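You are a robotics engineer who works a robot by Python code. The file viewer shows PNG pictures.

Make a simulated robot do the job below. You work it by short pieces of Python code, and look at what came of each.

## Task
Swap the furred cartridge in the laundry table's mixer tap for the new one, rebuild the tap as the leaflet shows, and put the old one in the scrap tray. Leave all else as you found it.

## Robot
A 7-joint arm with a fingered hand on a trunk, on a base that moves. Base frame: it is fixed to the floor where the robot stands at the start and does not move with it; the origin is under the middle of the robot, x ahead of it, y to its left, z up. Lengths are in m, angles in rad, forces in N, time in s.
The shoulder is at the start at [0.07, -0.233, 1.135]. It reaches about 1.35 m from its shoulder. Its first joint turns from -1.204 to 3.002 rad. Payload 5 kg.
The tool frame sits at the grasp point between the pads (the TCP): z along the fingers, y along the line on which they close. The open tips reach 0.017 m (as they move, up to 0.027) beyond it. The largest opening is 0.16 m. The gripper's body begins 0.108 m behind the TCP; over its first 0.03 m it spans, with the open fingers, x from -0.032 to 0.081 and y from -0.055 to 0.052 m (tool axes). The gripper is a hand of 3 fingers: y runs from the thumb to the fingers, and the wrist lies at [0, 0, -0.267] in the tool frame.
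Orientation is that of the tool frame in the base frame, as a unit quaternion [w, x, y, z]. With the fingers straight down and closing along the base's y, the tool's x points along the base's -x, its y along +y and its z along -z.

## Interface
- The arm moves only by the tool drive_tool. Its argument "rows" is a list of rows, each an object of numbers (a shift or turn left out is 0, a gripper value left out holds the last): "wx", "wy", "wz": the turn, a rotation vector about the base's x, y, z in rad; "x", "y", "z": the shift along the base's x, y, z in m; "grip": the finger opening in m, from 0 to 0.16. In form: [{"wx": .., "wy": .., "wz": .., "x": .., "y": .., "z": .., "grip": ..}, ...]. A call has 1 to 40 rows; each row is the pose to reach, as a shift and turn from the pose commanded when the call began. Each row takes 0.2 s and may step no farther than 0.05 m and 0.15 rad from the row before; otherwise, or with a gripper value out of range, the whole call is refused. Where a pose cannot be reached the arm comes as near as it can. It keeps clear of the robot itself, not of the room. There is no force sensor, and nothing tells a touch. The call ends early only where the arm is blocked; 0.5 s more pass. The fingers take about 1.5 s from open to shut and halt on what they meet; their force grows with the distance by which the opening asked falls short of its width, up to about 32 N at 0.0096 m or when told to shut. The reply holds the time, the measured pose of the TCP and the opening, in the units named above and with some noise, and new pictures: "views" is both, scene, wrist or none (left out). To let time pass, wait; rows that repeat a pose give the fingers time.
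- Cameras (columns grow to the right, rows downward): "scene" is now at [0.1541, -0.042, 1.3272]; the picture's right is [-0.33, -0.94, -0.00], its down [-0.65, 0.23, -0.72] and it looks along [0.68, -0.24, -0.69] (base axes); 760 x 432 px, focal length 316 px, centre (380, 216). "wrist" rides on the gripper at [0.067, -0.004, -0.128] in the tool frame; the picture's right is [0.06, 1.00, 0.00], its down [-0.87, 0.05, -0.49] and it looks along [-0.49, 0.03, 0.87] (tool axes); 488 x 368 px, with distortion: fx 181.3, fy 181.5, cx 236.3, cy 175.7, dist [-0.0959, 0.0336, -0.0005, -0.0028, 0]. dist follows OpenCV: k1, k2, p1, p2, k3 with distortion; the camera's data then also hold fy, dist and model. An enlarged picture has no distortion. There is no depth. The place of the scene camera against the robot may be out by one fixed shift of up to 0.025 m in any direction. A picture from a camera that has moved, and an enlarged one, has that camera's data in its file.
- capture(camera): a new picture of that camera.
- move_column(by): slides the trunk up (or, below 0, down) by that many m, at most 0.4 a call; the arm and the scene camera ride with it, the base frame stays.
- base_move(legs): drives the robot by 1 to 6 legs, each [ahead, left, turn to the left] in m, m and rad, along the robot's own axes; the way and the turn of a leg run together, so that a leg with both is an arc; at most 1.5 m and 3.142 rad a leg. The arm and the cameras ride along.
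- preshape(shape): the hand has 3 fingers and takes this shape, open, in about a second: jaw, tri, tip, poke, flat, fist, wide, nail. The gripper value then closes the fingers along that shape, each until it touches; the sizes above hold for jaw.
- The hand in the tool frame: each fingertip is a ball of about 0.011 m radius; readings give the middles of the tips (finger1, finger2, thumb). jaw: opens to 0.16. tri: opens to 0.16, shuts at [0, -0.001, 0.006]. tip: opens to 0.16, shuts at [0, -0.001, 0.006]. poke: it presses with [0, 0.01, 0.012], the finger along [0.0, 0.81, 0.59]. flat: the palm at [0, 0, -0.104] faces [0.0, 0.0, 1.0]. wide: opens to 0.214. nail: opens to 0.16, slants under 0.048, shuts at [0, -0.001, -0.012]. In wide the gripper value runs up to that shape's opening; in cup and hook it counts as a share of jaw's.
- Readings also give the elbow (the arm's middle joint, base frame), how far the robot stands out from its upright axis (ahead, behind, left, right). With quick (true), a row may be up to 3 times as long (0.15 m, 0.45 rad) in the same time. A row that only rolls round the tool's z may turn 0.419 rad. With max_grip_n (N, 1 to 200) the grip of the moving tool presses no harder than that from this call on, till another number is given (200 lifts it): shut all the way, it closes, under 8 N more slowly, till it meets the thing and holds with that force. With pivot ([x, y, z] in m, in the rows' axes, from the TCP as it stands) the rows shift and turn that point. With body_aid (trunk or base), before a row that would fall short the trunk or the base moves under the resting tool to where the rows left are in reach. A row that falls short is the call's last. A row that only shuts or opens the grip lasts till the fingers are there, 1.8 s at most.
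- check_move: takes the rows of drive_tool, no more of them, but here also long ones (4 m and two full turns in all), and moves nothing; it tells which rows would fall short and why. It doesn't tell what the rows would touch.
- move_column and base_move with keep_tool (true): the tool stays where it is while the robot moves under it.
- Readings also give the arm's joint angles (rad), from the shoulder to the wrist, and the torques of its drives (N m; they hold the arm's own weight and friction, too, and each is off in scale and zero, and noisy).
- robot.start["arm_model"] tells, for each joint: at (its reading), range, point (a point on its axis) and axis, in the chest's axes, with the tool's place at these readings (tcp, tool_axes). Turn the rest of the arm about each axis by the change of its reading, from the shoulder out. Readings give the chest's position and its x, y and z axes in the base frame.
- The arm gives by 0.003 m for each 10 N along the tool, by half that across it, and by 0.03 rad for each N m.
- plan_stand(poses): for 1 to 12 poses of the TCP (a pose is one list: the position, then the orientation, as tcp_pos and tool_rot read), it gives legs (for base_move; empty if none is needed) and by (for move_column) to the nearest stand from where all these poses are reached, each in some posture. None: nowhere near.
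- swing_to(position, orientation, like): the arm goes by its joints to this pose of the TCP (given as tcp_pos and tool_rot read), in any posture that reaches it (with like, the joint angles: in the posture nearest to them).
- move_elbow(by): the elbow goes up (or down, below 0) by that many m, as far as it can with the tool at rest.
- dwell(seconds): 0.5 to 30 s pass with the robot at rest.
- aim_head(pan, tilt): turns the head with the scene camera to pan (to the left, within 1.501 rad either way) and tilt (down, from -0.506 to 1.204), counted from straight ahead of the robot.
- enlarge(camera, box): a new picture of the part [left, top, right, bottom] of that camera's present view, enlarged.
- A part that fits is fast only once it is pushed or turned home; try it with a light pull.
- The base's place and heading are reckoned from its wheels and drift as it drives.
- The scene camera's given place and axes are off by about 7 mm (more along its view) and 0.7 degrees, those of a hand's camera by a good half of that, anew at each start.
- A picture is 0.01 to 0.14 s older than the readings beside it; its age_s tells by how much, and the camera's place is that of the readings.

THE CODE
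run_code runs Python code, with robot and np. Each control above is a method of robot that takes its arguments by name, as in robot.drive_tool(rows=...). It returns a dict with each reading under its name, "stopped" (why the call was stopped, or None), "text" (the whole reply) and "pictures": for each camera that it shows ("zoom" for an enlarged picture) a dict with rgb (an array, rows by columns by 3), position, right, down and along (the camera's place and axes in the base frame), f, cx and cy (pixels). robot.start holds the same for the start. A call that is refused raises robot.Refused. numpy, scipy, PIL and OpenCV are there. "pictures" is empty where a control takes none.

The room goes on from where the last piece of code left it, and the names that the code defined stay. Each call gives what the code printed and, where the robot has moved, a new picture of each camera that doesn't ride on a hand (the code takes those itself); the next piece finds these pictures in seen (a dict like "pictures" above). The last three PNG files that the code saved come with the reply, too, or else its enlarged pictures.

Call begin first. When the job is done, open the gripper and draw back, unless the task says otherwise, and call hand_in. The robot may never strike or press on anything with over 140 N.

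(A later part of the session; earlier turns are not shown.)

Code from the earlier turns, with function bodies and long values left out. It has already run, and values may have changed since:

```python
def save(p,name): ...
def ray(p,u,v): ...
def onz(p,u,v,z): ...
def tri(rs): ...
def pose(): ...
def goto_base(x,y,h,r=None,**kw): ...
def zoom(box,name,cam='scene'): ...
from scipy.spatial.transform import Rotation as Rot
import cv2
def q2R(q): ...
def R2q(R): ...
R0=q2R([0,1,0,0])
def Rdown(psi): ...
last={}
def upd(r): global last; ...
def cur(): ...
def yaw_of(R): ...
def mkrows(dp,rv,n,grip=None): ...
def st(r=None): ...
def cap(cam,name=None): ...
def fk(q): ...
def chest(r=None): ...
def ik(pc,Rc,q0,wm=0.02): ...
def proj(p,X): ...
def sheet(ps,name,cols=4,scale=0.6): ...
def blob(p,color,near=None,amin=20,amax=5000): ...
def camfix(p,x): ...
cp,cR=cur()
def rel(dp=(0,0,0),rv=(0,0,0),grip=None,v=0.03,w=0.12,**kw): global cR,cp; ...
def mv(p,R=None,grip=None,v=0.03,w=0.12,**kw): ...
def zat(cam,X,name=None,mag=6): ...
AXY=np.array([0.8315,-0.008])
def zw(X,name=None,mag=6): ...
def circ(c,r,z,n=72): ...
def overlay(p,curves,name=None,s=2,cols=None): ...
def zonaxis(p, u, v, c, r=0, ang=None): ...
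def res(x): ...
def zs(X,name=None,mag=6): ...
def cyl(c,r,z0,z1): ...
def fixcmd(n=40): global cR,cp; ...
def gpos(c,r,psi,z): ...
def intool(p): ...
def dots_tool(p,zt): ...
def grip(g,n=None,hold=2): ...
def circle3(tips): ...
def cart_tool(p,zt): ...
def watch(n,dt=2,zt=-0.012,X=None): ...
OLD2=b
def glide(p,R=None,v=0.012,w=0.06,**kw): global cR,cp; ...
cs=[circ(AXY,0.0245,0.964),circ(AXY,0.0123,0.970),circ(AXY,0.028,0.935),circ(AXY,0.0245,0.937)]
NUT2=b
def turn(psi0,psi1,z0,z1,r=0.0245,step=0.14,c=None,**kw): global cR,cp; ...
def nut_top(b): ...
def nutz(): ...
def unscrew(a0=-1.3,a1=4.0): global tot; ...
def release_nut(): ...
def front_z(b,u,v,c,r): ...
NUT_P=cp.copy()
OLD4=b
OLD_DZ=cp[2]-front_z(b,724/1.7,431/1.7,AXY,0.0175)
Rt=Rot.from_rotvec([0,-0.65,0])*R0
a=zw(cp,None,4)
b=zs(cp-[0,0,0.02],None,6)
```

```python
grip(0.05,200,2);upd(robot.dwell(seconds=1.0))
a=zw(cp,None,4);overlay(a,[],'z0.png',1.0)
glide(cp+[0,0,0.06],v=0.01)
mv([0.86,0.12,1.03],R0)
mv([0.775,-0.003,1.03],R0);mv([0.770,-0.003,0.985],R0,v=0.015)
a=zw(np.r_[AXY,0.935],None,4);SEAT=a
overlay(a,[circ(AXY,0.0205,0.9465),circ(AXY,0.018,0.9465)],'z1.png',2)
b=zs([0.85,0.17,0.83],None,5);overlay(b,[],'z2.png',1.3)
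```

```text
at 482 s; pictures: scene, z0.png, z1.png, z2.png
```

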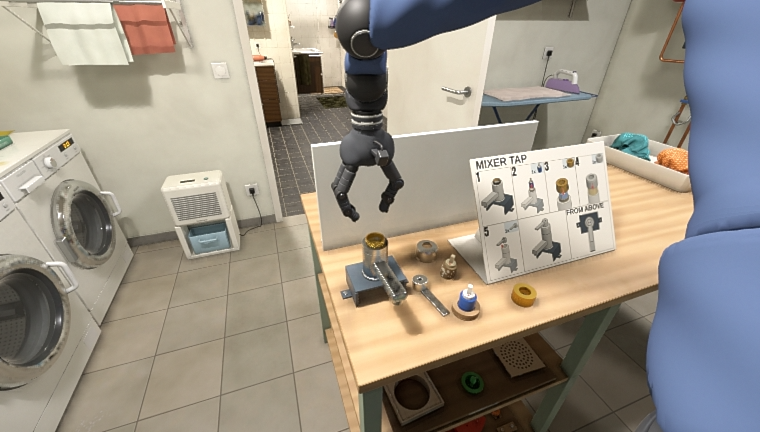

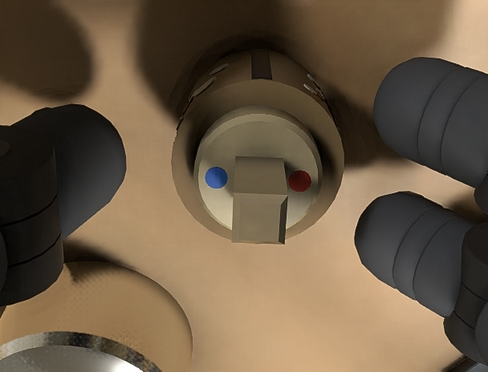

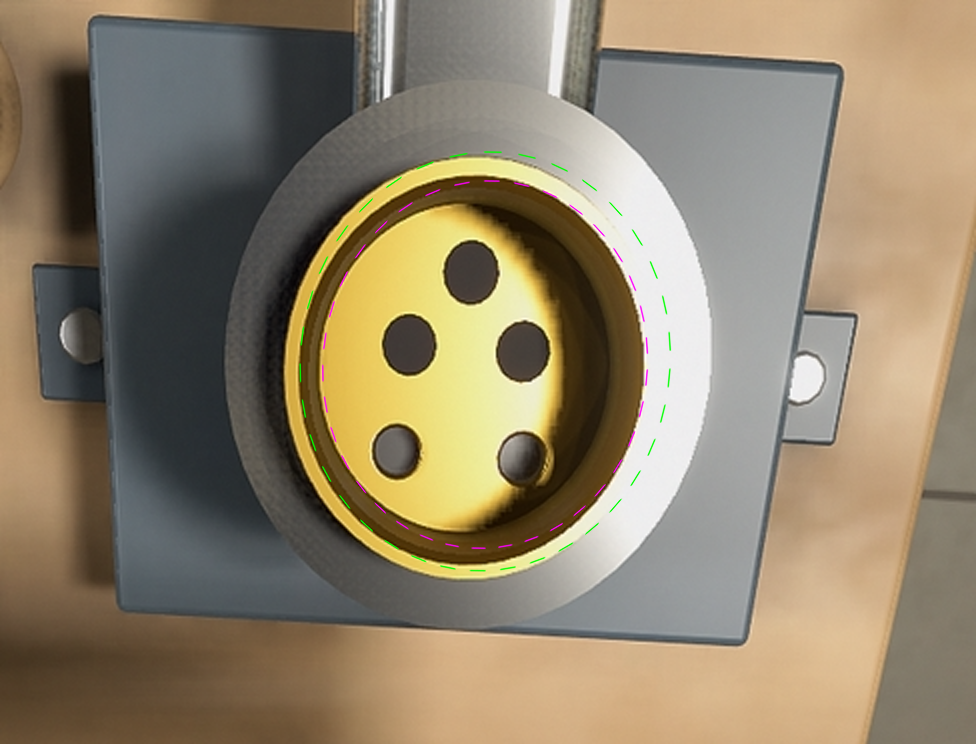

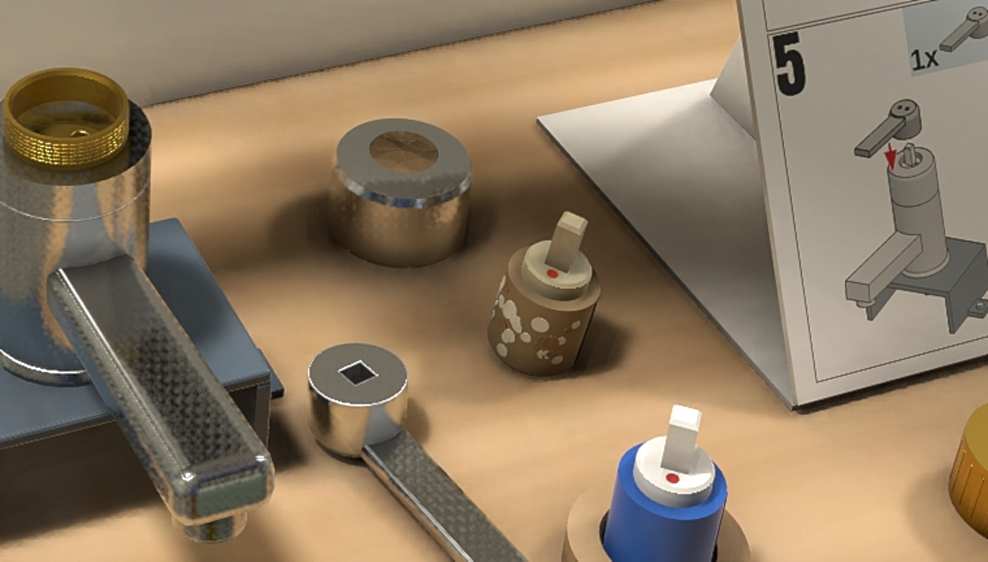

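```python
def ang(A,B): d=B-A;return np.degrees(np.arctan2(d[1],d[0]))-90
A=onz(SEAT,521/2,458/2,0.926);B=onz(SEAT,396/2,451/2,0.926);print(A,B,ang(A,B))
A=onz(SEAT,523/2,351/2,0.926);B=onz(SEAT,409/2,345/2,0.926);print(A,B,ang(A,B))
A=onz(SEAT,843/2,64/2,0.843);B=onz(SEAT,90/2,14/2,0.843);print(A,B,ang(A,B))
A=onz(SEAT,747/2,646/2,0.843);B=onz(SEAT,116/2,611/2,0.843);print(A,B,ang(A,B))
mv([0.80,0.02,1.03],R0,grip=0.055)
NEW=np.array([0.9604,0.1585]);NPSI=0.862
mv(gpos(NEW,0.0175,NPSI,1.0),Rdown(NPSI))
mv(gpos(NEW,0.0175,NPSI,0.89))
mv(gpos(NEW,0.0175,NPSI,0.8452),v=0.01);st()
a=zw(cp,None,4);print(cart_tool(a,-0.009));overlay(a,[],'z0.png',1.5)
```

```text
[ 0.822  -0.0145  0.926 ] [0.8219 0.0015 0.926 ] 0.3120710435421188
[ 0.8339 -0.0135  0.926 ] [0.8338 0.0006 0.926 ] 0.5718367584508428
[ 0.877  -0.0676  0.843 ] [0.8767 0.0543 0.843 ] 0.1610507903361622
[ 0.7852 -0.0685  0.843 ] [0.7848 0.0546 0.843 ] 0.17703582424232422
t 488.3 p [0.9584, 0.1592, 0.8456] yaw 49.3 z [-0.0027  0.001  -1.    ] gap 0.055 
  q [-0.133, 2.086, -0.007, 2.407, -1.087, 0.218, 0.321] tq [24.33, 37.34, 13.2, -7.57, -0.17, -0.25, 0.19] 
  tips [[0.0155, 0.0375, 0.0055], [-0.0148, 0.0381, 0.006], [-0.0003, -0.0406, 0.0047]] elbow [1.1956, 0.4601, 1.3928]
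[ 0.6196  1.3867 16.071  -0.2818]
at 488 s; pictures: scene, z0.png
```

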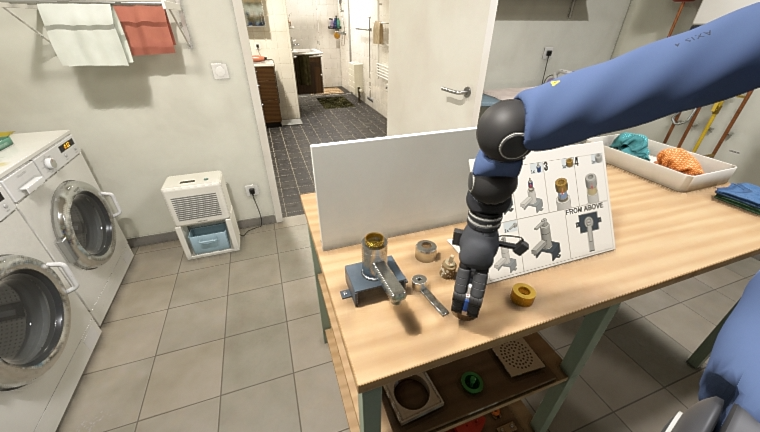

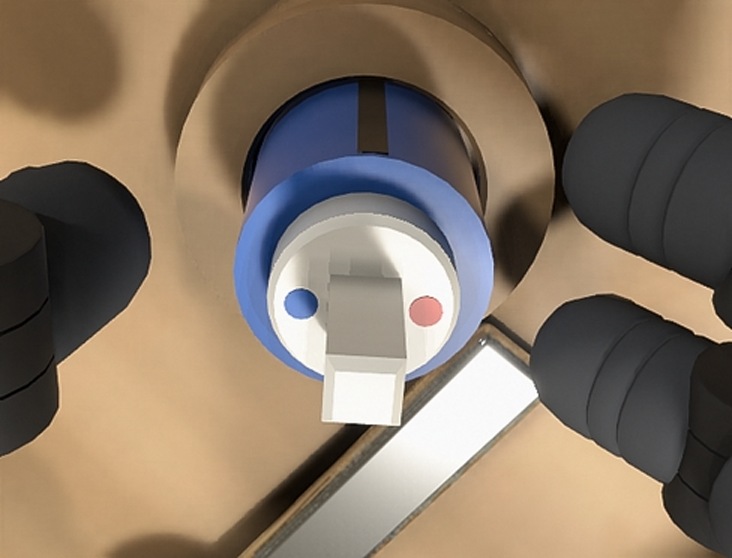

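```python
NA0=a
grip(0.035,200,1);grip(0.0245,200,2);st()
a=zw(cp,None,4);print(cart_tool(a,-0.009))
glide(cp+[0,0,0.004],v=0.002);upd(robot.dwell(seconds=1.0))
a=zw(cp,None,4);print(cart_tool(a,-0.009))
glide(cp+[0,0,0.03],v=0.005)
a=zw(cp,None,4);print(cart_tool(a,-0.009))
glide([0.92,0.11,1.01],Rdown(0.3),v=0.01);print(last['finger_gap'])
glide(np.r_[AXY+[-0.0005,0.002],1.005],Rdown(0.005),v=0.01)
glide(np.r_[AXY+[-0.0005,0.002],0.992],v=0.004);st()
a=zw(cp+[0,0,-0.015],None,4);print(cart_tool(a,-0.009));overlay(a,[],'z0.png',2)
b=zs(np.r_[AXY,0.96],None,6);overlay(b,[circ(AXY,0.0205,0.9465),circ(AXY,0.0175,cp[2]-0.035),circ(AXY,0.0175,cp[2]),circ(AXY,0.0035,cp[2]+0.03)],'z1.png',1.7)
```

```text
t 490.9 p [0.9584, 0.1593, 0.8455] yaw 49.3 z [-0.0027  0.001  -1.    ] gap 0.0271 
  q [-0.133, 2.084, -0.007, 2.407, -1.087, 0.218, 0.321] tq [23.86, 36.63, 13.2, -7.21, -0.16, 0.03, -0.06] 
  tips [[0.0146, 0.0224, 0.0068], [-0.015, 0.0232, 0.0059], [0.0004, -0.0246, 0.0045]] elbow [1.1956, 0.4601, 1.3928]
[ 0.462   2.3719 16.1393  0.3197]
[ 0.5677  1.9929 16.1098  0.0191]
[ 0.5486  1.9206 16.0519 -0.1475]
0.027
t 506.6 p [0.8321, -0.0072, 0.9923] yaw 0.1 z [ 0.004  0.    -1.   ] gap 0.027 
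  q [-0.452, 2.372, 0.548, 2.126, -1.112, 0.55, 1.344] tq [41.44, 23.92, 14.59, -15.13, -0.08, -0.15, 0.02] 
  tips [[0.0146, 0.0224, 0.0068], [-0.015, 0.0232, 0.0059], [-0.0002, -0.0253, 0.0046]] elbow [1.0944, 0.3178, 1.4854]
[ 0.6878  1.4802 16.8053 -1.4741]
at 507 s; pictures: scene, z0.png, z1.png
```

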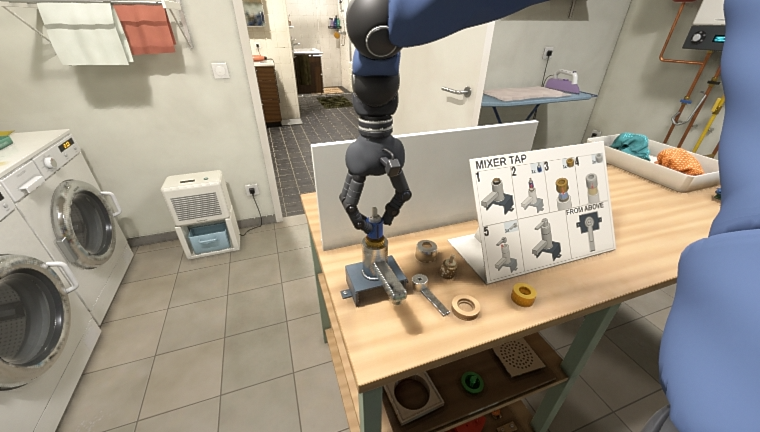

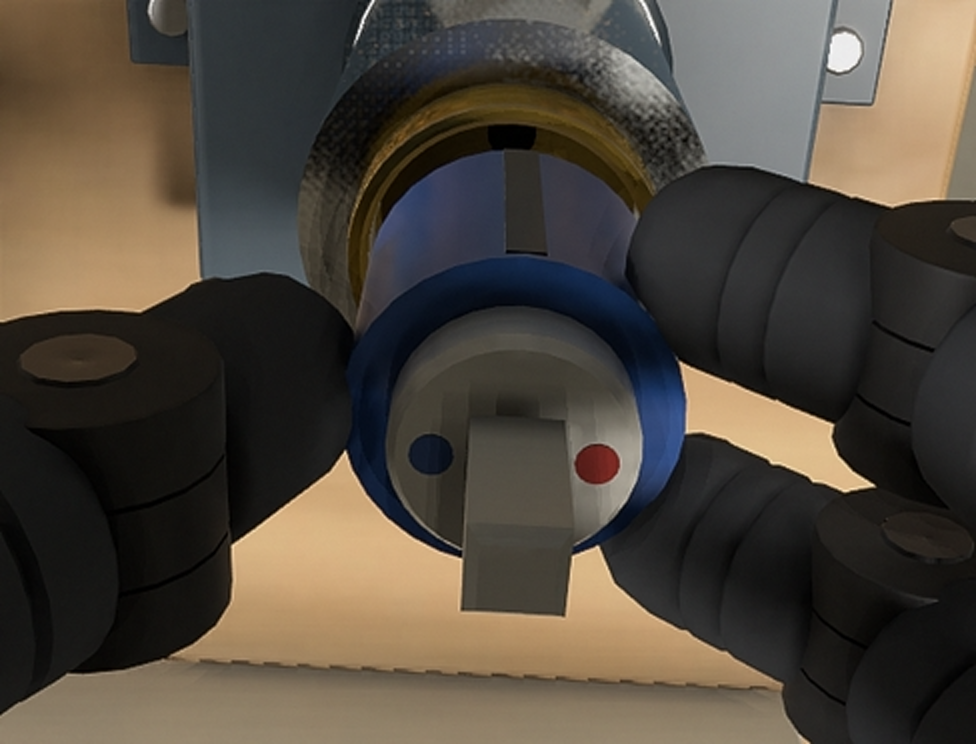

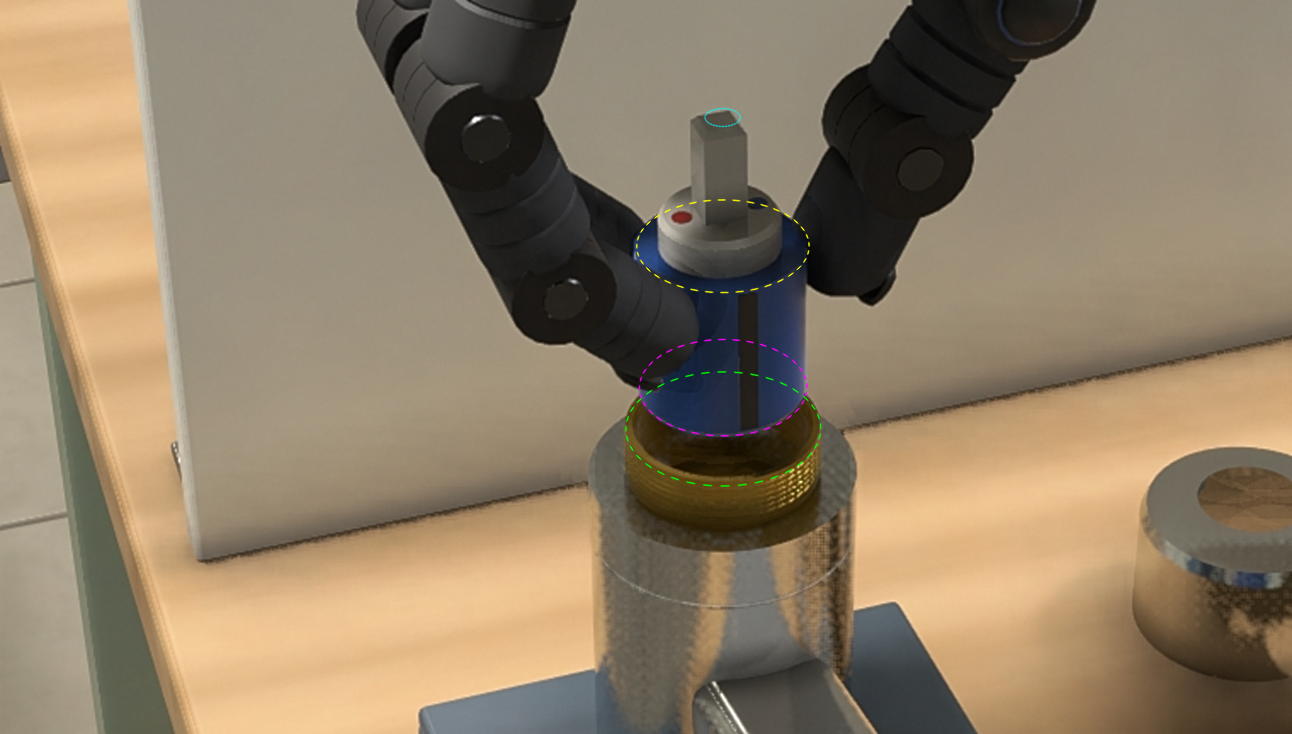

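```python
def red_tool(a,zt=-0.009): return onz(intool(a),*blob(a,'r',amax=3000),zt)[:2]*1000
print(red_tool(a))
for z_ in (0.985,0.981,0.977,0.971,0.966):
    glide(np.r_[cp[:2],z_],v=0.003)
    a=zw(cp+[0,0,-0.01],None,4);rt=red_tool(a);print(z_,((np.array(last['tcp_pos'])-cp)*1000).round(1),last['finger_gap'],rt)
    if abs(rt[0]-0.55)>1.2: break
overlay(a,[],'z0.png',1.5)
b=zs(np.r_[AXY,0.96],None,6);overlay(b,[circ(AXY,0.0205,0.9465),circ(AXY,0.0175,cp[2]),circ(AXY,0.0035,cp[2]+0.03)],'z1.png',1.7)
```

```text
[0.4716 9.8801]
0.985 [-0.3  0.4  1.1] 0.027 [0.4893 9.892 ]
0.981 [ 0.8 -0.3 -0.1] 0.027 [0.4837 9.9029]
0.977 [ 0.9  0.2 -0.1] 0.027 [0.57  9.876]
0.971 [0.4 0.5 0.2] 0.027 [0.605  9.8604]
0.966 [-1.5  0.8 -0.9] 0.027 [0.5133 9.8182]
at 512 s; pictures: scene, z0.png, z1.png
```

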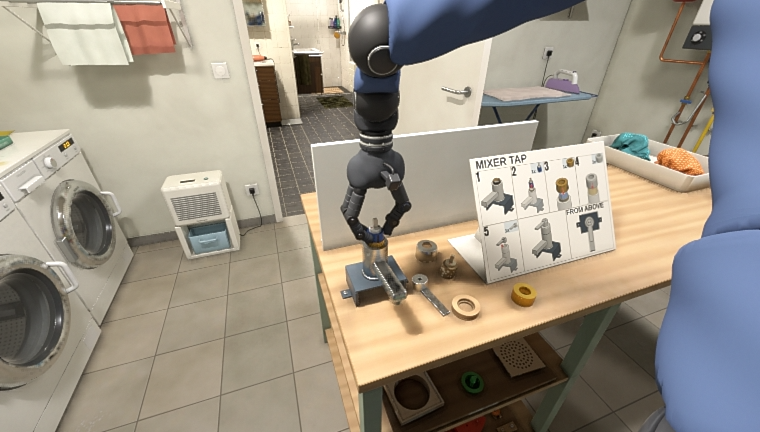

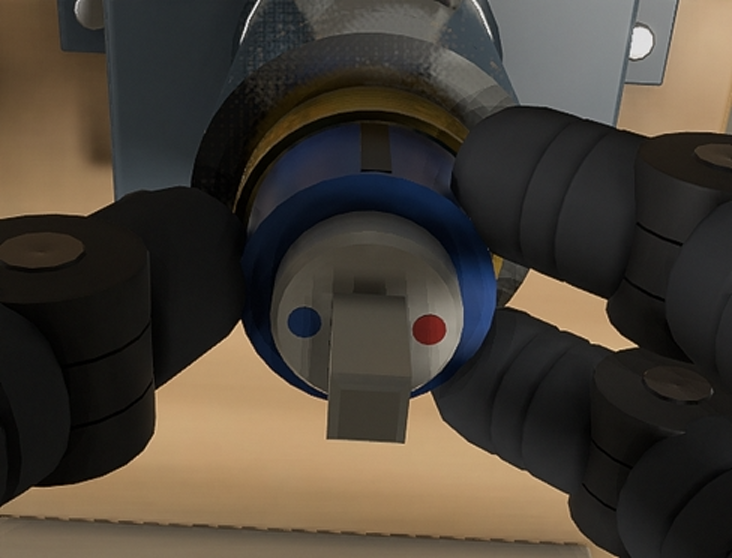

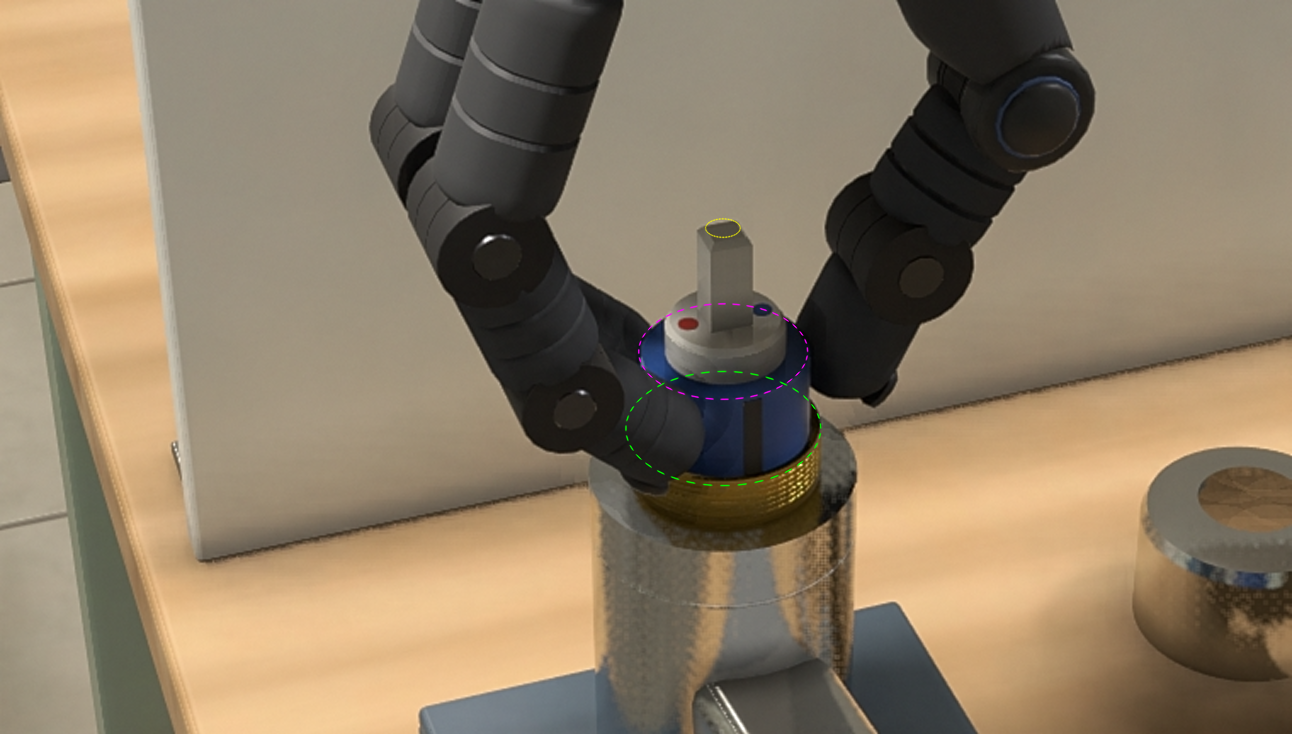

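```python
def red_z(b):
    near=proj(b,[0.8315,-0.016,0.970])
    return zonaxis(b,*blob(b,'r',near,amin=10,amax=400),[0.8315,-0.016])
print('old',red_z(OLD2),red_z(NUT2),red_z(OLD4))
for z_ in (0.963,0.961,0.959):
    glide(np.r_[cp[:2],z_],v=0.002)
    a=zw(cp+[0,0,-0.01],None,4);rt=red_tool(a)
    b=zs(np.r_[AXY,0.95],None,6)
    print(z_,((np.array(last['tcp_pos'])-cp)*1000).round(1),last['finger_gap'],rt,red_z(b))
overlay(a,[],'z0.png',1.5)
overlay(b,cs,'z1.png',1.7)
```

```text
old [ 0.8315 -0.0161  0.9698] [ 0.8315 -0.0161  0.9698] [ 0.8316 -0.0158  0.9693]
0.963 [-0.1  0.1 -0.4] 0.027 [0.4969 9.8295] [ 0.8314 -0.0162  0.9715]
0.961 [-0.2  0.2  1.3] 0.027 [0.4897 9.8837] [ 0.8315 -0.016   0.9704]
0.959 [0.2 0.4 1.4] 0.0271 [0.3217 9.6779] [ 0.8314 -0.0162  0.9692]
at 514 s; pictures: scene, z0.png, z1.png
```

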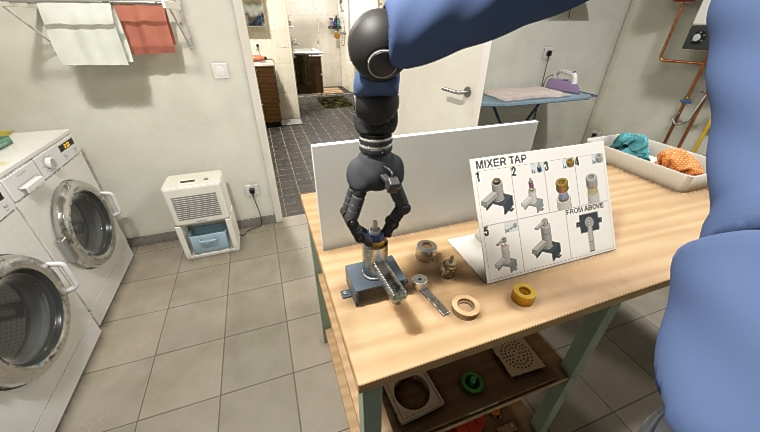

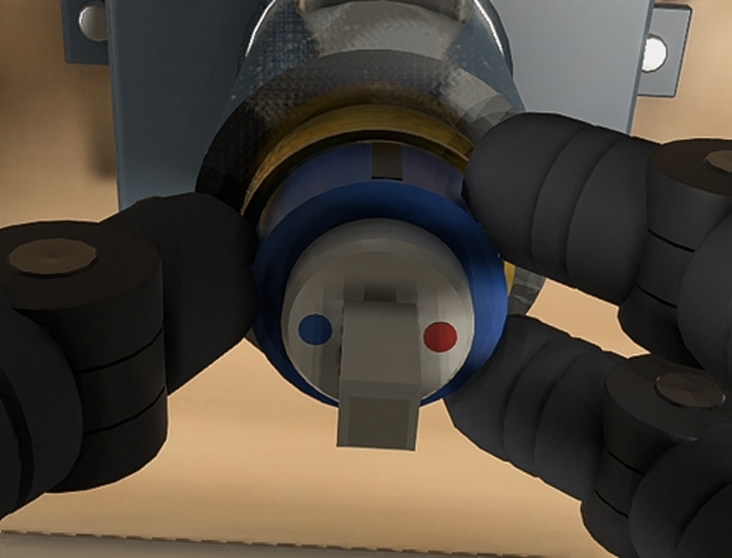

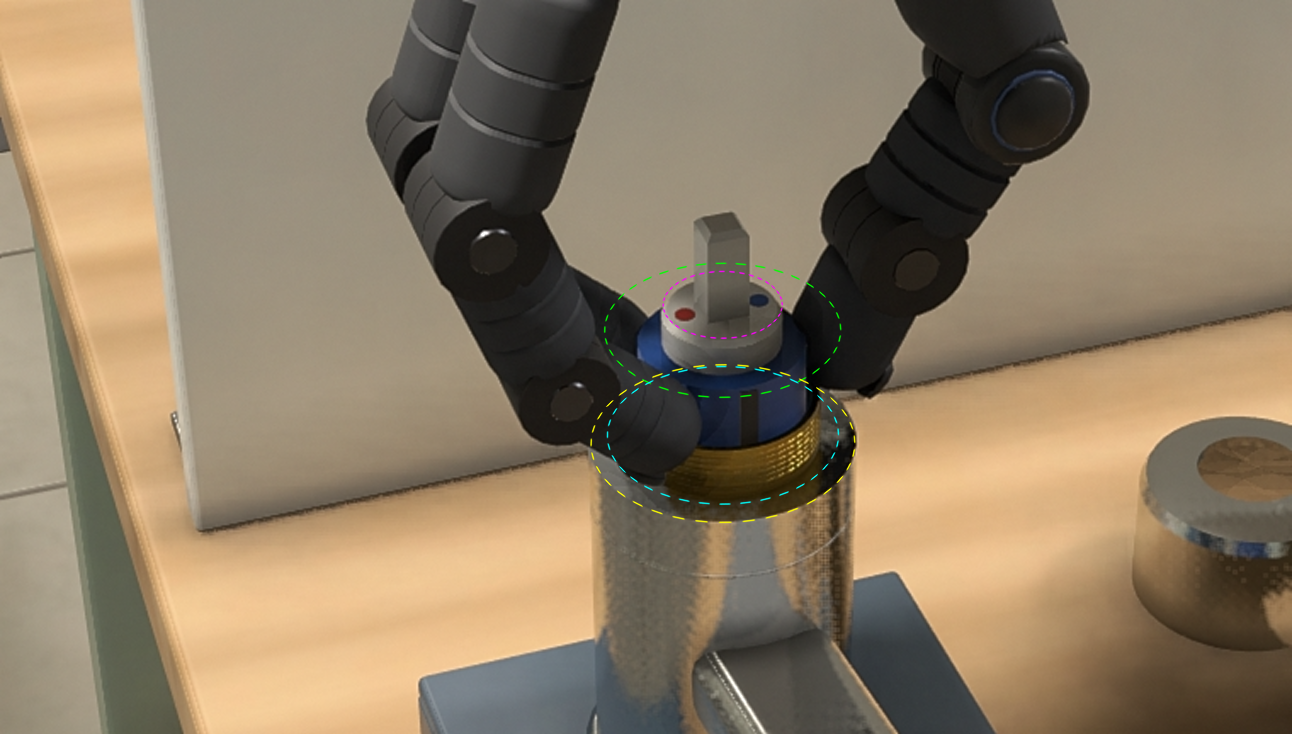

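```python
glide(np.r_[cp[:2],0.9575],v=0.002)
b=zs(np.r_[AXY,0.95],None,6);print(red_z(b))
glide(np.r_[cp[:2],0.9605],v=0.002)
grip(0.032,200,2);grip(0.066,200,1)
glide(np.r_[cp[:2],1.01],v=0.012)
a=zw(np.r_[AXY,0.96],None,4);overlay(a,cs,'z0.png',1.5)
r_=blob(a,'r',amax=3000);b_=blob(a,'b',r_,amin=60,amax=3000);A=onz(a,*r_,0.9697);B=onz(a,*b_,0.9697);print((A+B)/2,ang(A,B))
b=zs(np.r_[AXY,0.95],None,6);print(red_z(b));overlay(b,cs,'z1.png',1.7)
mv([0.86,0.03,1.04],R0);mv([0.96,0.16,1.0],R0);mv([0.975,0.30,0.90],R0)
mv(np.r_[NUT_P[:2],0.822],R0,v=0.012);st()
a=zw(cp,None,3)
overlay(intool(a),[circ([0,0.0015],0.0245,-0.005),circ([0,0.0015],0.013,-0.005)],'z2.png',1.5)
```

```text
[ 0.8314 -0.0162  0.9693]
[ 0.8322 -0.008   0.9697] -0.18286914071040883
[ 0.8315 -0.0161  0.9693]
t 525.6 p [0.9756, 0.2998, 0.8221] yaw 0.2 z [ 0.002  0.    -1.   ] gap 0.066 
  q [0.281, 2.061, -0.548, 2.293, -1.094, 0.201, 0.826] tq [14.82, 41.96, 13.12, -5.68, 0.11, -0.07, 0.07] 
  tips [[0.0141, 0.0426, 0.0058], [-0.0148, 0.0427, 0.0061], [0.0003, -0.045, 0.0056]] elbow [1.3011, 0.503, 1.3709]
at 526 s; pictures: scene, z0.png, z1.png, z2.png
```

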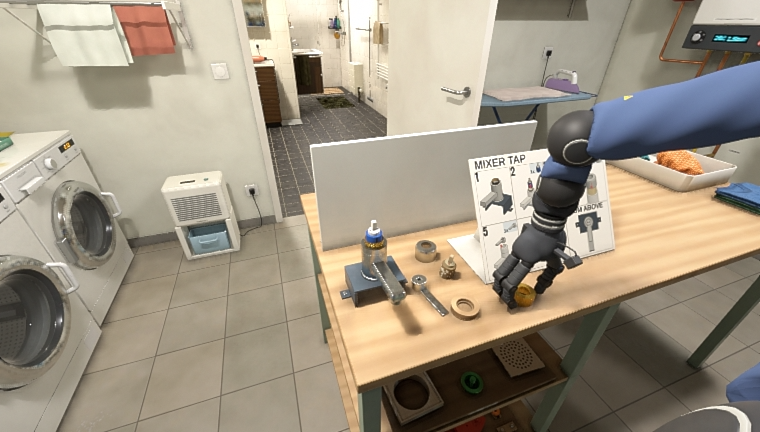

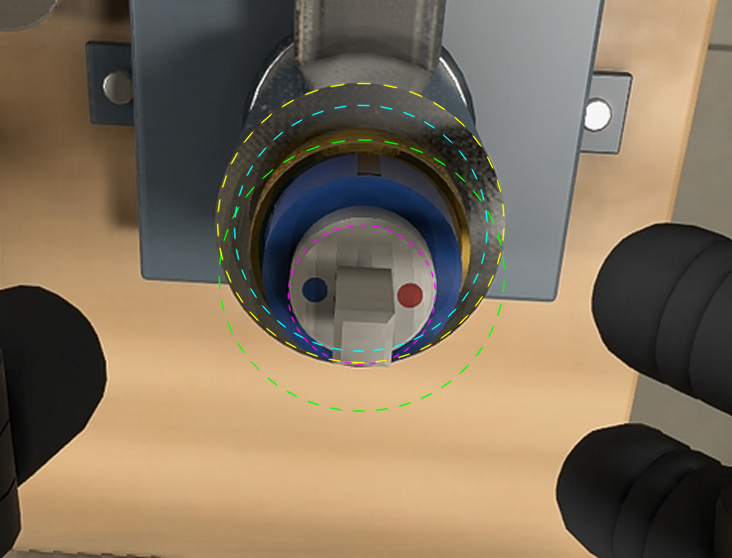

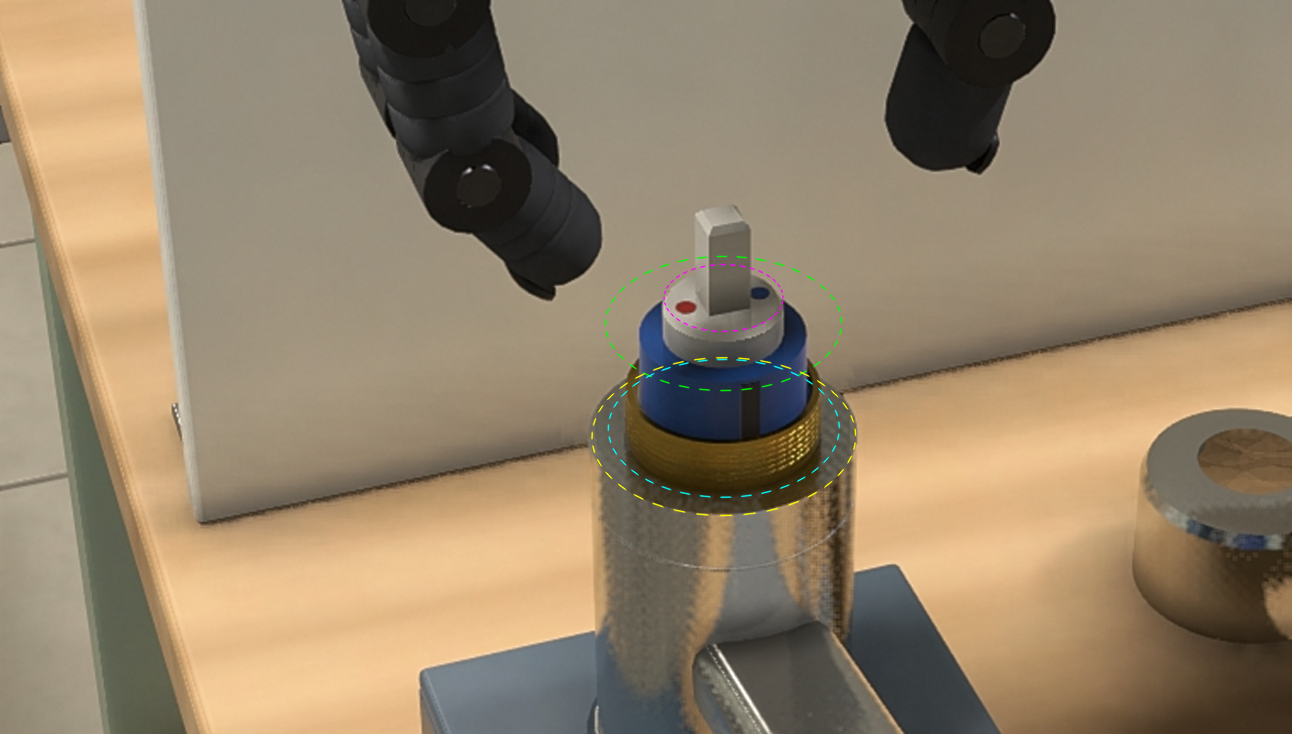

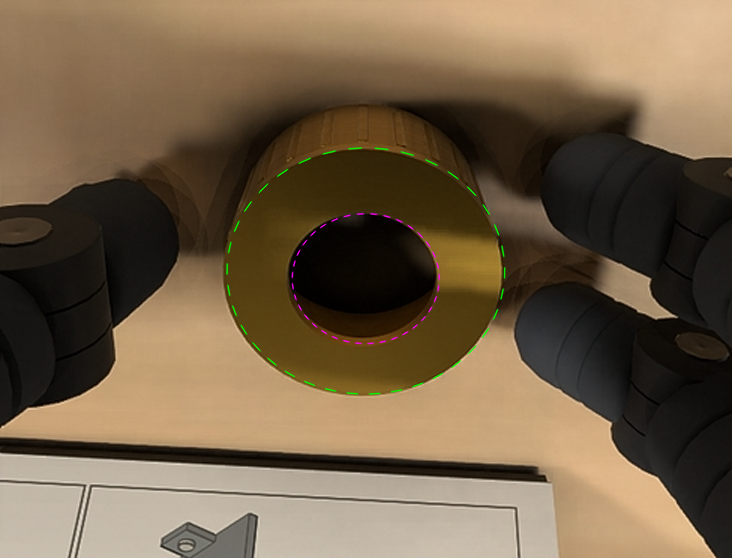

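```python
glide(np.r_[cp[:2],0.821],v=0.002)
grip(0.05,200,1);grip(0.0378,200,2);st()
glide(cp+[0,0,0.004],v=0.002);upd(robot.dwell(seconds=1.0));print(last['finger_gap'])
glide([0.975,0.29,0.90],v=0.008)
glide([0.92,0.13,1.02],v=0.012)
glide(gpos(AXY,0.0245,0,1.025),v=0.012)
glide(gpos(AXY,0.0245,0,0.992),v=0.005);st()
a=zw(cp,None,3)
overlay(intool(a),[circ([0,0.0015],0.0245,-0.006),circ([0,0.0015],0.013,-0.006)],'z0.png',1.5)
b=zs(np.r_[AXY,0.96],None,6);overlay(b,[circ(AXY,0.0205,0.9465),circ(AXY,0.0245,cp[2]-0.021),circ(AXY,0.0245,cp[2]+0.006)],'z1.png',1.7)
```

```text
t 528.9 p [0.9757, 0.2993, 0.8199] yaw 0.2 z [ 0.  0. -1.] gap 0.0398 
  q [0.279, 2.058, -0.548, 2.293, -1.094, 0.199, 0.826] tq [13.89, 42.39, 14.41, -7.85, -0.17, 0.03, -0.03] 
  tips [[0.0149, 0.0304, 0.0055], [-0.0152, 0.0315, 0.0067], [0.0003, -0.0319, 0.0043]] elbow [1.3032, 0.507, 1.369]
0.0405
t 546.9 p [0.8301, -0.0064, 0.9922] yaw 0.2 z [ 0.002  0.    -1.   ] gap 0.0408 
  q [-0.449, 2.372, 0.55, 2.128, -1.115, 0.552, 1.344] tq [40.55, 24.88, 14.09, -16.81, -0.1, 0.07, -0.02] 
  tips [[0.0149, 0.0304, 0.0055], [-0.0152, 0.0315, 0.0067], [-0.0005, -0.0313, 0.0045]] elbow [1.0969, 0.318, 1.4843]
at 547 s; pictures: scene, z0.png, z1.png
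```

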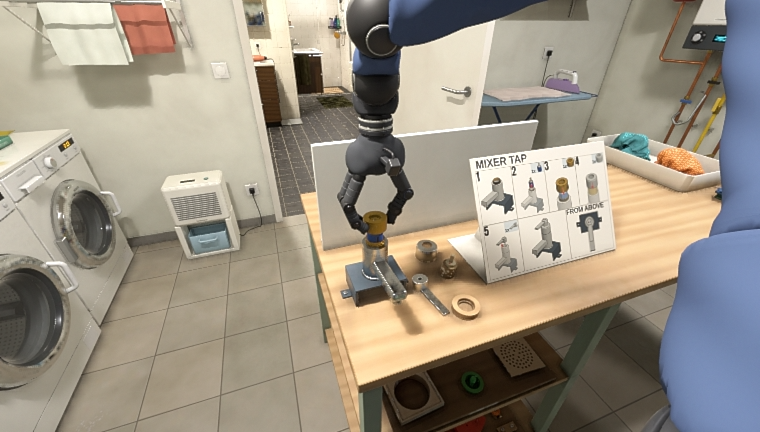

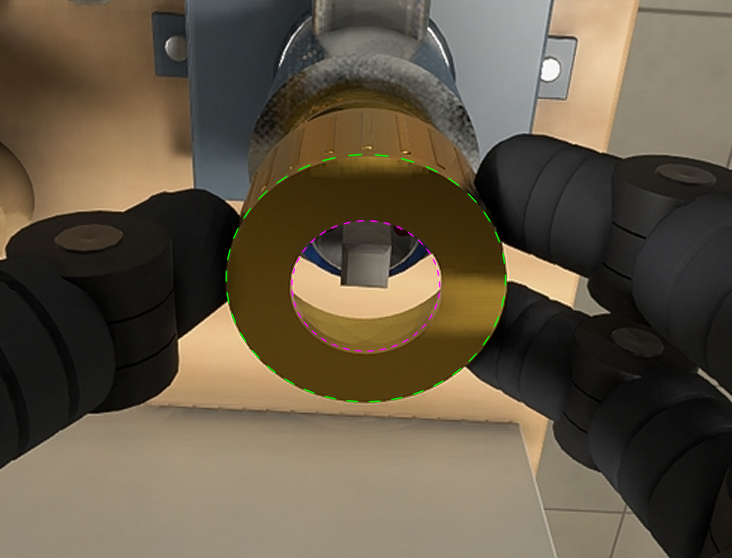

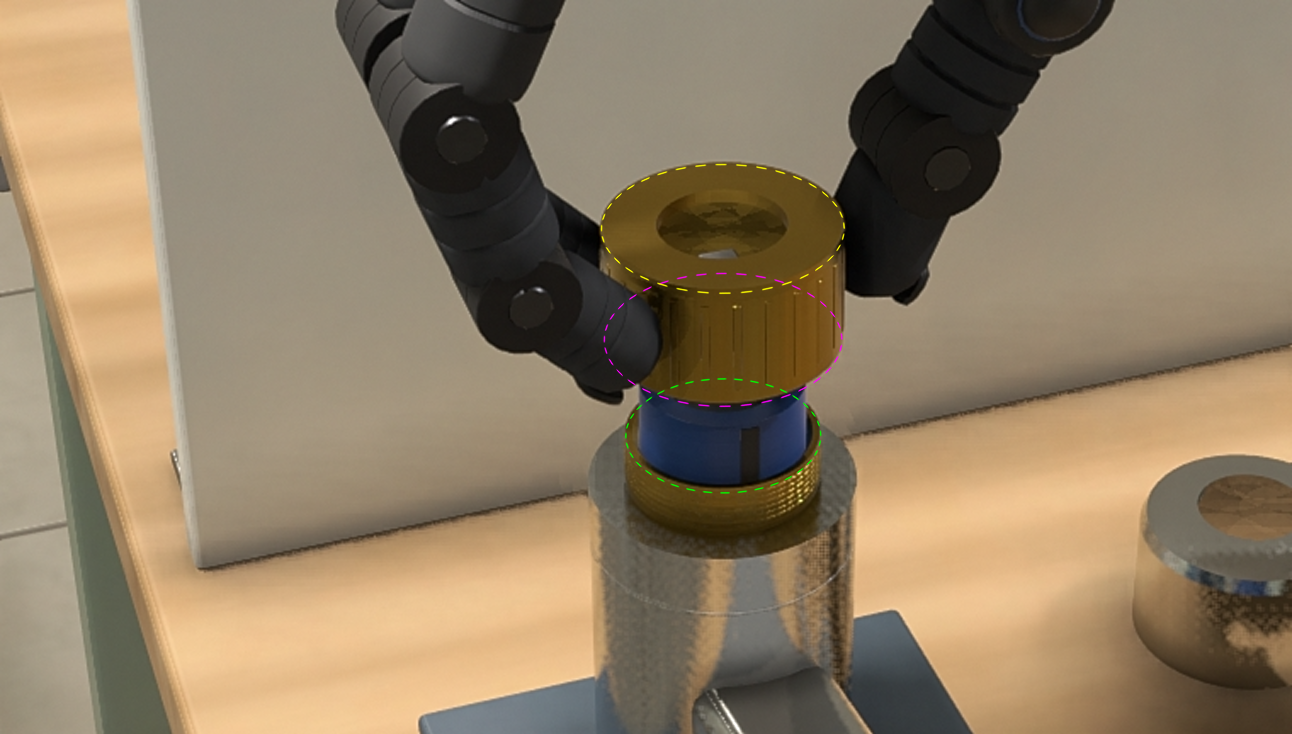

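```python
def nut_top(b,z0=None):
    im=cv2.GaussianBlur(np.asarray(b['rgb']).astype(np.float32),(0,0),0.7)
    sat=(im[...,0]-im[...,2])/(im[...,0]+10)
    out=[]
    for ang_ in (np.pi-0.21-0.75,np.pi-0.21-0.55,np.pi-0.21+0.55,np.pi-0.21+0.75):
        xy=AXY+0.0245*np.array([np.cos(ang_),np.sin(ang_)])
        zz=np.arange(0.995,0.955,-0.0001)
        uv=np.array([proj(b,np.r_[xy,z]) for z in zz])-0.5
        v=cv2.remap(sat,uv[:,0].astype(np.float32)[None],uv[:,1].astype(np.float32)[None],cv2.INTER_LINEAR)[0]
        i=np.argmax(v>0.45);out.append(zz[i])
    return (np.array(out)*1000).round(1)
for z_ in (0.978,0.971,0.967,0.964,0.962):
    glide(np.r_[cp[:2],z_],v=0.003)
    b=zs(np.r_[AXY,0.95],None,6);h=nut_top(b)
    print(z_,((np.array(last['tcp_pos'])-cp)*1000).round(1),last['finger_gap'],h,np.median(h)-z_*1000)
    if np.median(h)-z_*1000>8.5: break
overlay(b,cs,'z1.png',1.7)
```

```text
0.978 [-0.4 -1.3  1.1] 0.0408 [983.8 983.8 984.1 984.2] 5.9500000000000455
0.971 [ 0.6 -0.3  0.1] 0.0408 [976.2 976.3 977.1 977.4] 5.7000000000000455
0.967 [0.6 0.3 0.4] 0.0408 [972.5 972.8 973.7 974. ] 6.25
0.964 [-0.7  0.   0.5] 0.041 [970.7 970.8 971.  971. ] 6.899999999999977
0.962 [-1.6 -0.4 -0.2] 0.0403 [968.6 968.7 968.8 968.8] 6.75
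at 553 s; pictures: scene, z1.png
```

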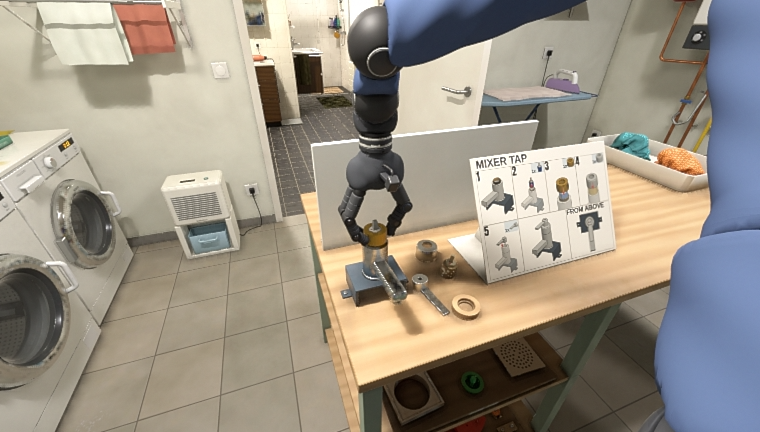

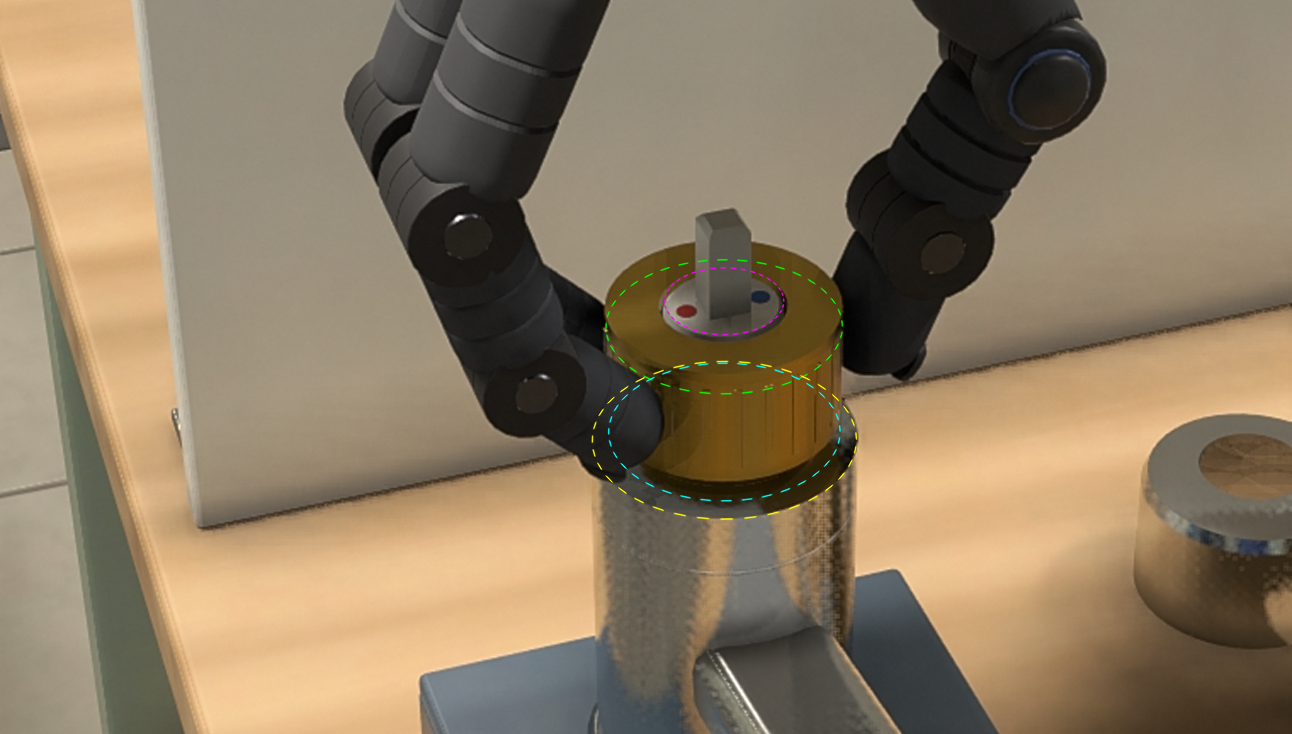

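```python
glide(np.r_[cp[:2],0.961],v=0.002)
turn(0,-1.3,0.961,0.9605,step=0.07)
b=zs(np.r_[AXY,0.95],None,6);print(nut_top(b))
grip(0.05,200,1);grip(0.064,200,1)
turn(-1.3,0,0.9605,0.962)
b=zs(np.r_[AXY,0.95],None,6);h=nut_top(b);print('free',h)
def screw(h,a0=4.0,a1=-1.3,g=0.0378,step=0.12):
    z=h/1000-0.0065
    turn(0,a0,cp[2],z)
    grip(0.05,200,1);grip(g,200,2)
    turn(a0,a1,z-0.0007,z-0.0007-(a0-a1)/(2*np.pi)*0.0015,step=step)
    grip(0.05,200,1);grip(0.064,200,1)
    turn(a1,0,cp[2],cp[2]+0.001)
    b=zs(np.r_[AXY,0.95],None,6);hh=nut_top(b);print('nut top',hh)
    return b,np.median(hh)
b,h=screw(np.median(h))
overlay(b,cs,'z1.png',1.7)
```

```text
psi -1.30 dp [-0.9 -0.3  1.2] drot [ 0. -3. -3.] q7 2.656 tq7 0.04 gap 0.04  
[968.4 968.4 969.  968.4]
psi 0.00 dp [ 0.6  0.3 -0.5] drot [-4. -2. -6.] q7 1.368 tq7 -0.04 gap 0.0642  
free [968.4 968.4 968.5 968.5]
psi 2.00 dp [-1.  -1.3 -0.6] drot [-5. -4.  1.] q7 -0.635 tq7 0.16 gap 0.0642  
psi 4.00 dp [ 0.2  0.1 -0.3] drot [-6. -5. -1.] q7 -2.628 tq7 0.21 gap 0.0643  
psi 1.35 dp [-1.5 -1.3  0.5] drot [-4.  5. -0.] q7 -0.003 tq7 0.04 gap 0.041  
psi -1.30 dp [-0.2  0.8  0.7] drot [1. 2. 1.] q7 2.649 tq7 -0.01 gap 0.041  
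psi 0.00 dp [0.4 0.7 0.7] drot [-2.  0. -2.] q7 1.353 tq7 0.09 gap 0.0635  
nut top [967.1 967.2 967.3 967.3]
at 586 s; pictures: scene, z1.png
```

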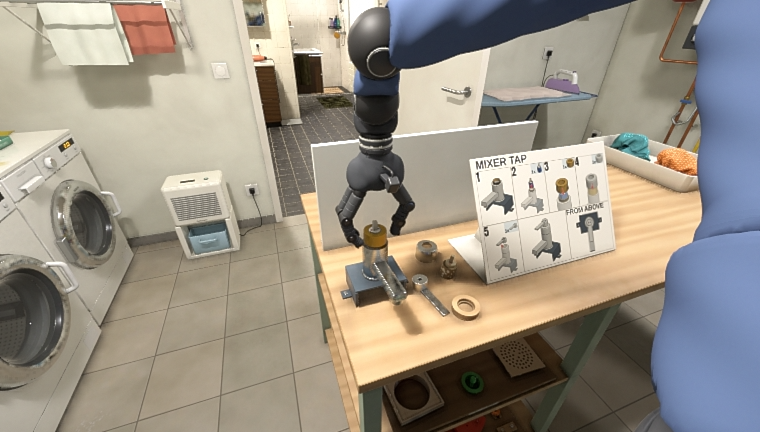

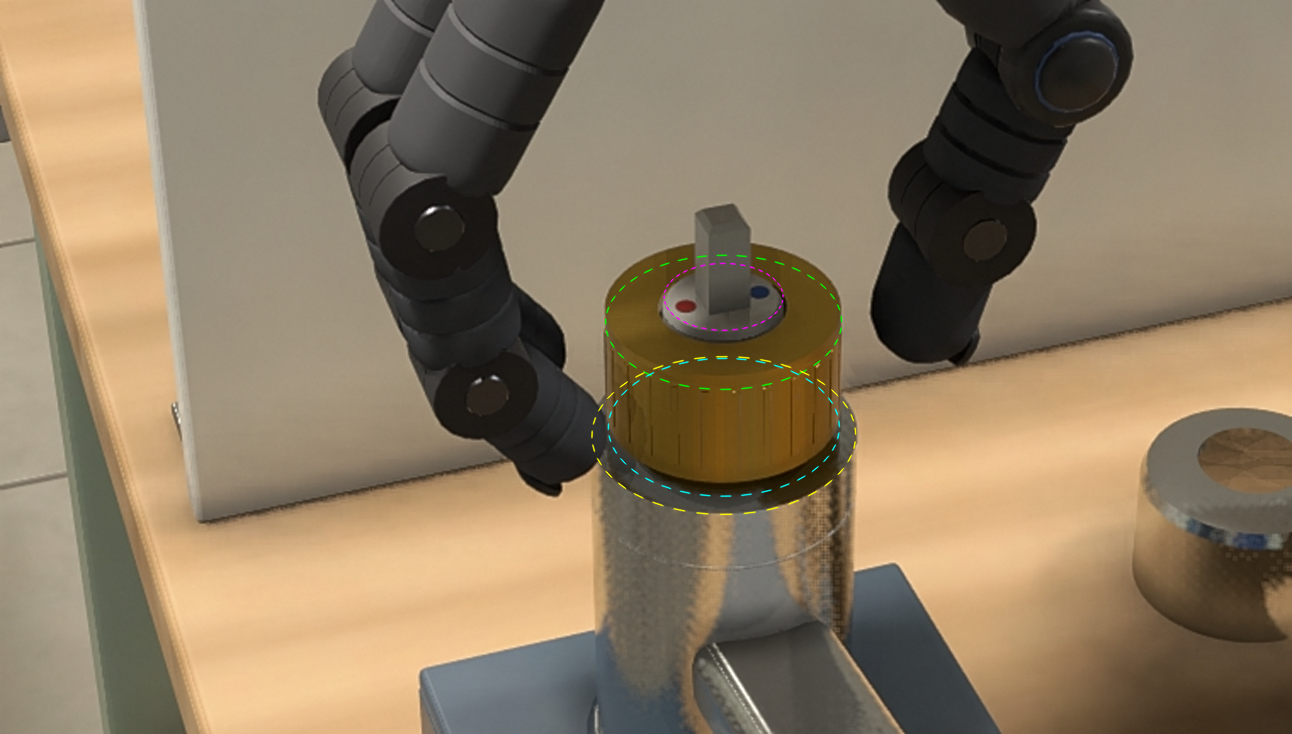

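```python
b,h=screw(h)
b,h=screw(h)
overlay(b,cs,'z1.png',1.5)
```

```text
psi 2.00 dp [ 0.2 -0.3  0.7] drot [-3. -5.  1.] q7 -0.628 tq7 0.18 gap 0.0635  
psi 4.00 dp [-0.4 -1.1  0.5] drot [ 0.  0. -1.] q7 -2.62 tq7 -0.12 gap 0.0635  
psi 1.35 dp [-0.2 -1.1  0.3] drot [-2.  6. -0.] q7 0.0 tq7 0.04 gap 0.0412  
psi -1.30 dp [-0.9 -0.6  0.5] drot [-0.  3.  0.] q7 2.646 tq7 -0.03 gap 0.0412  
psi 0.00 dp [-0.5  0.6  0.5] drot [-0. -2.  2.] q7 1.347 tq7 0.31 gap 0.0642  
nut top [966.  966.  966.1 966.1]
psi 2.00 dp [-0.1 -1.8  0.8] drot [ 2. -1.  4.] q7 -0.637 tq7 0.08 gap 0.0642  
psi 4.00 dp [ 0.7 -0.4 -0.8] drot [-1. -3. -3.] q7 -2.616 tq7 0.16 gap 0.0642  
psi 1.35 dp [-2.2 -1.6  1.3] drot [-1.  4. -0.] q7 0.003 tq7 0.06 gap 0.041  
psi -1.30 dp [-0.2 -0.4  0.2] drot [-2. -3.  0.] q7 2.646 tq7 -0.01 gap 0.0413  
psi 0.00 dp [ 0.7 -0.5  1. ] drot [-2. -2.  2.] q7 1.351 tq7 0.04 gap 0.0639  
nut top [964.7 964.7 964.8 964.8]
at 633 s; pictures: scene, z1.png
```

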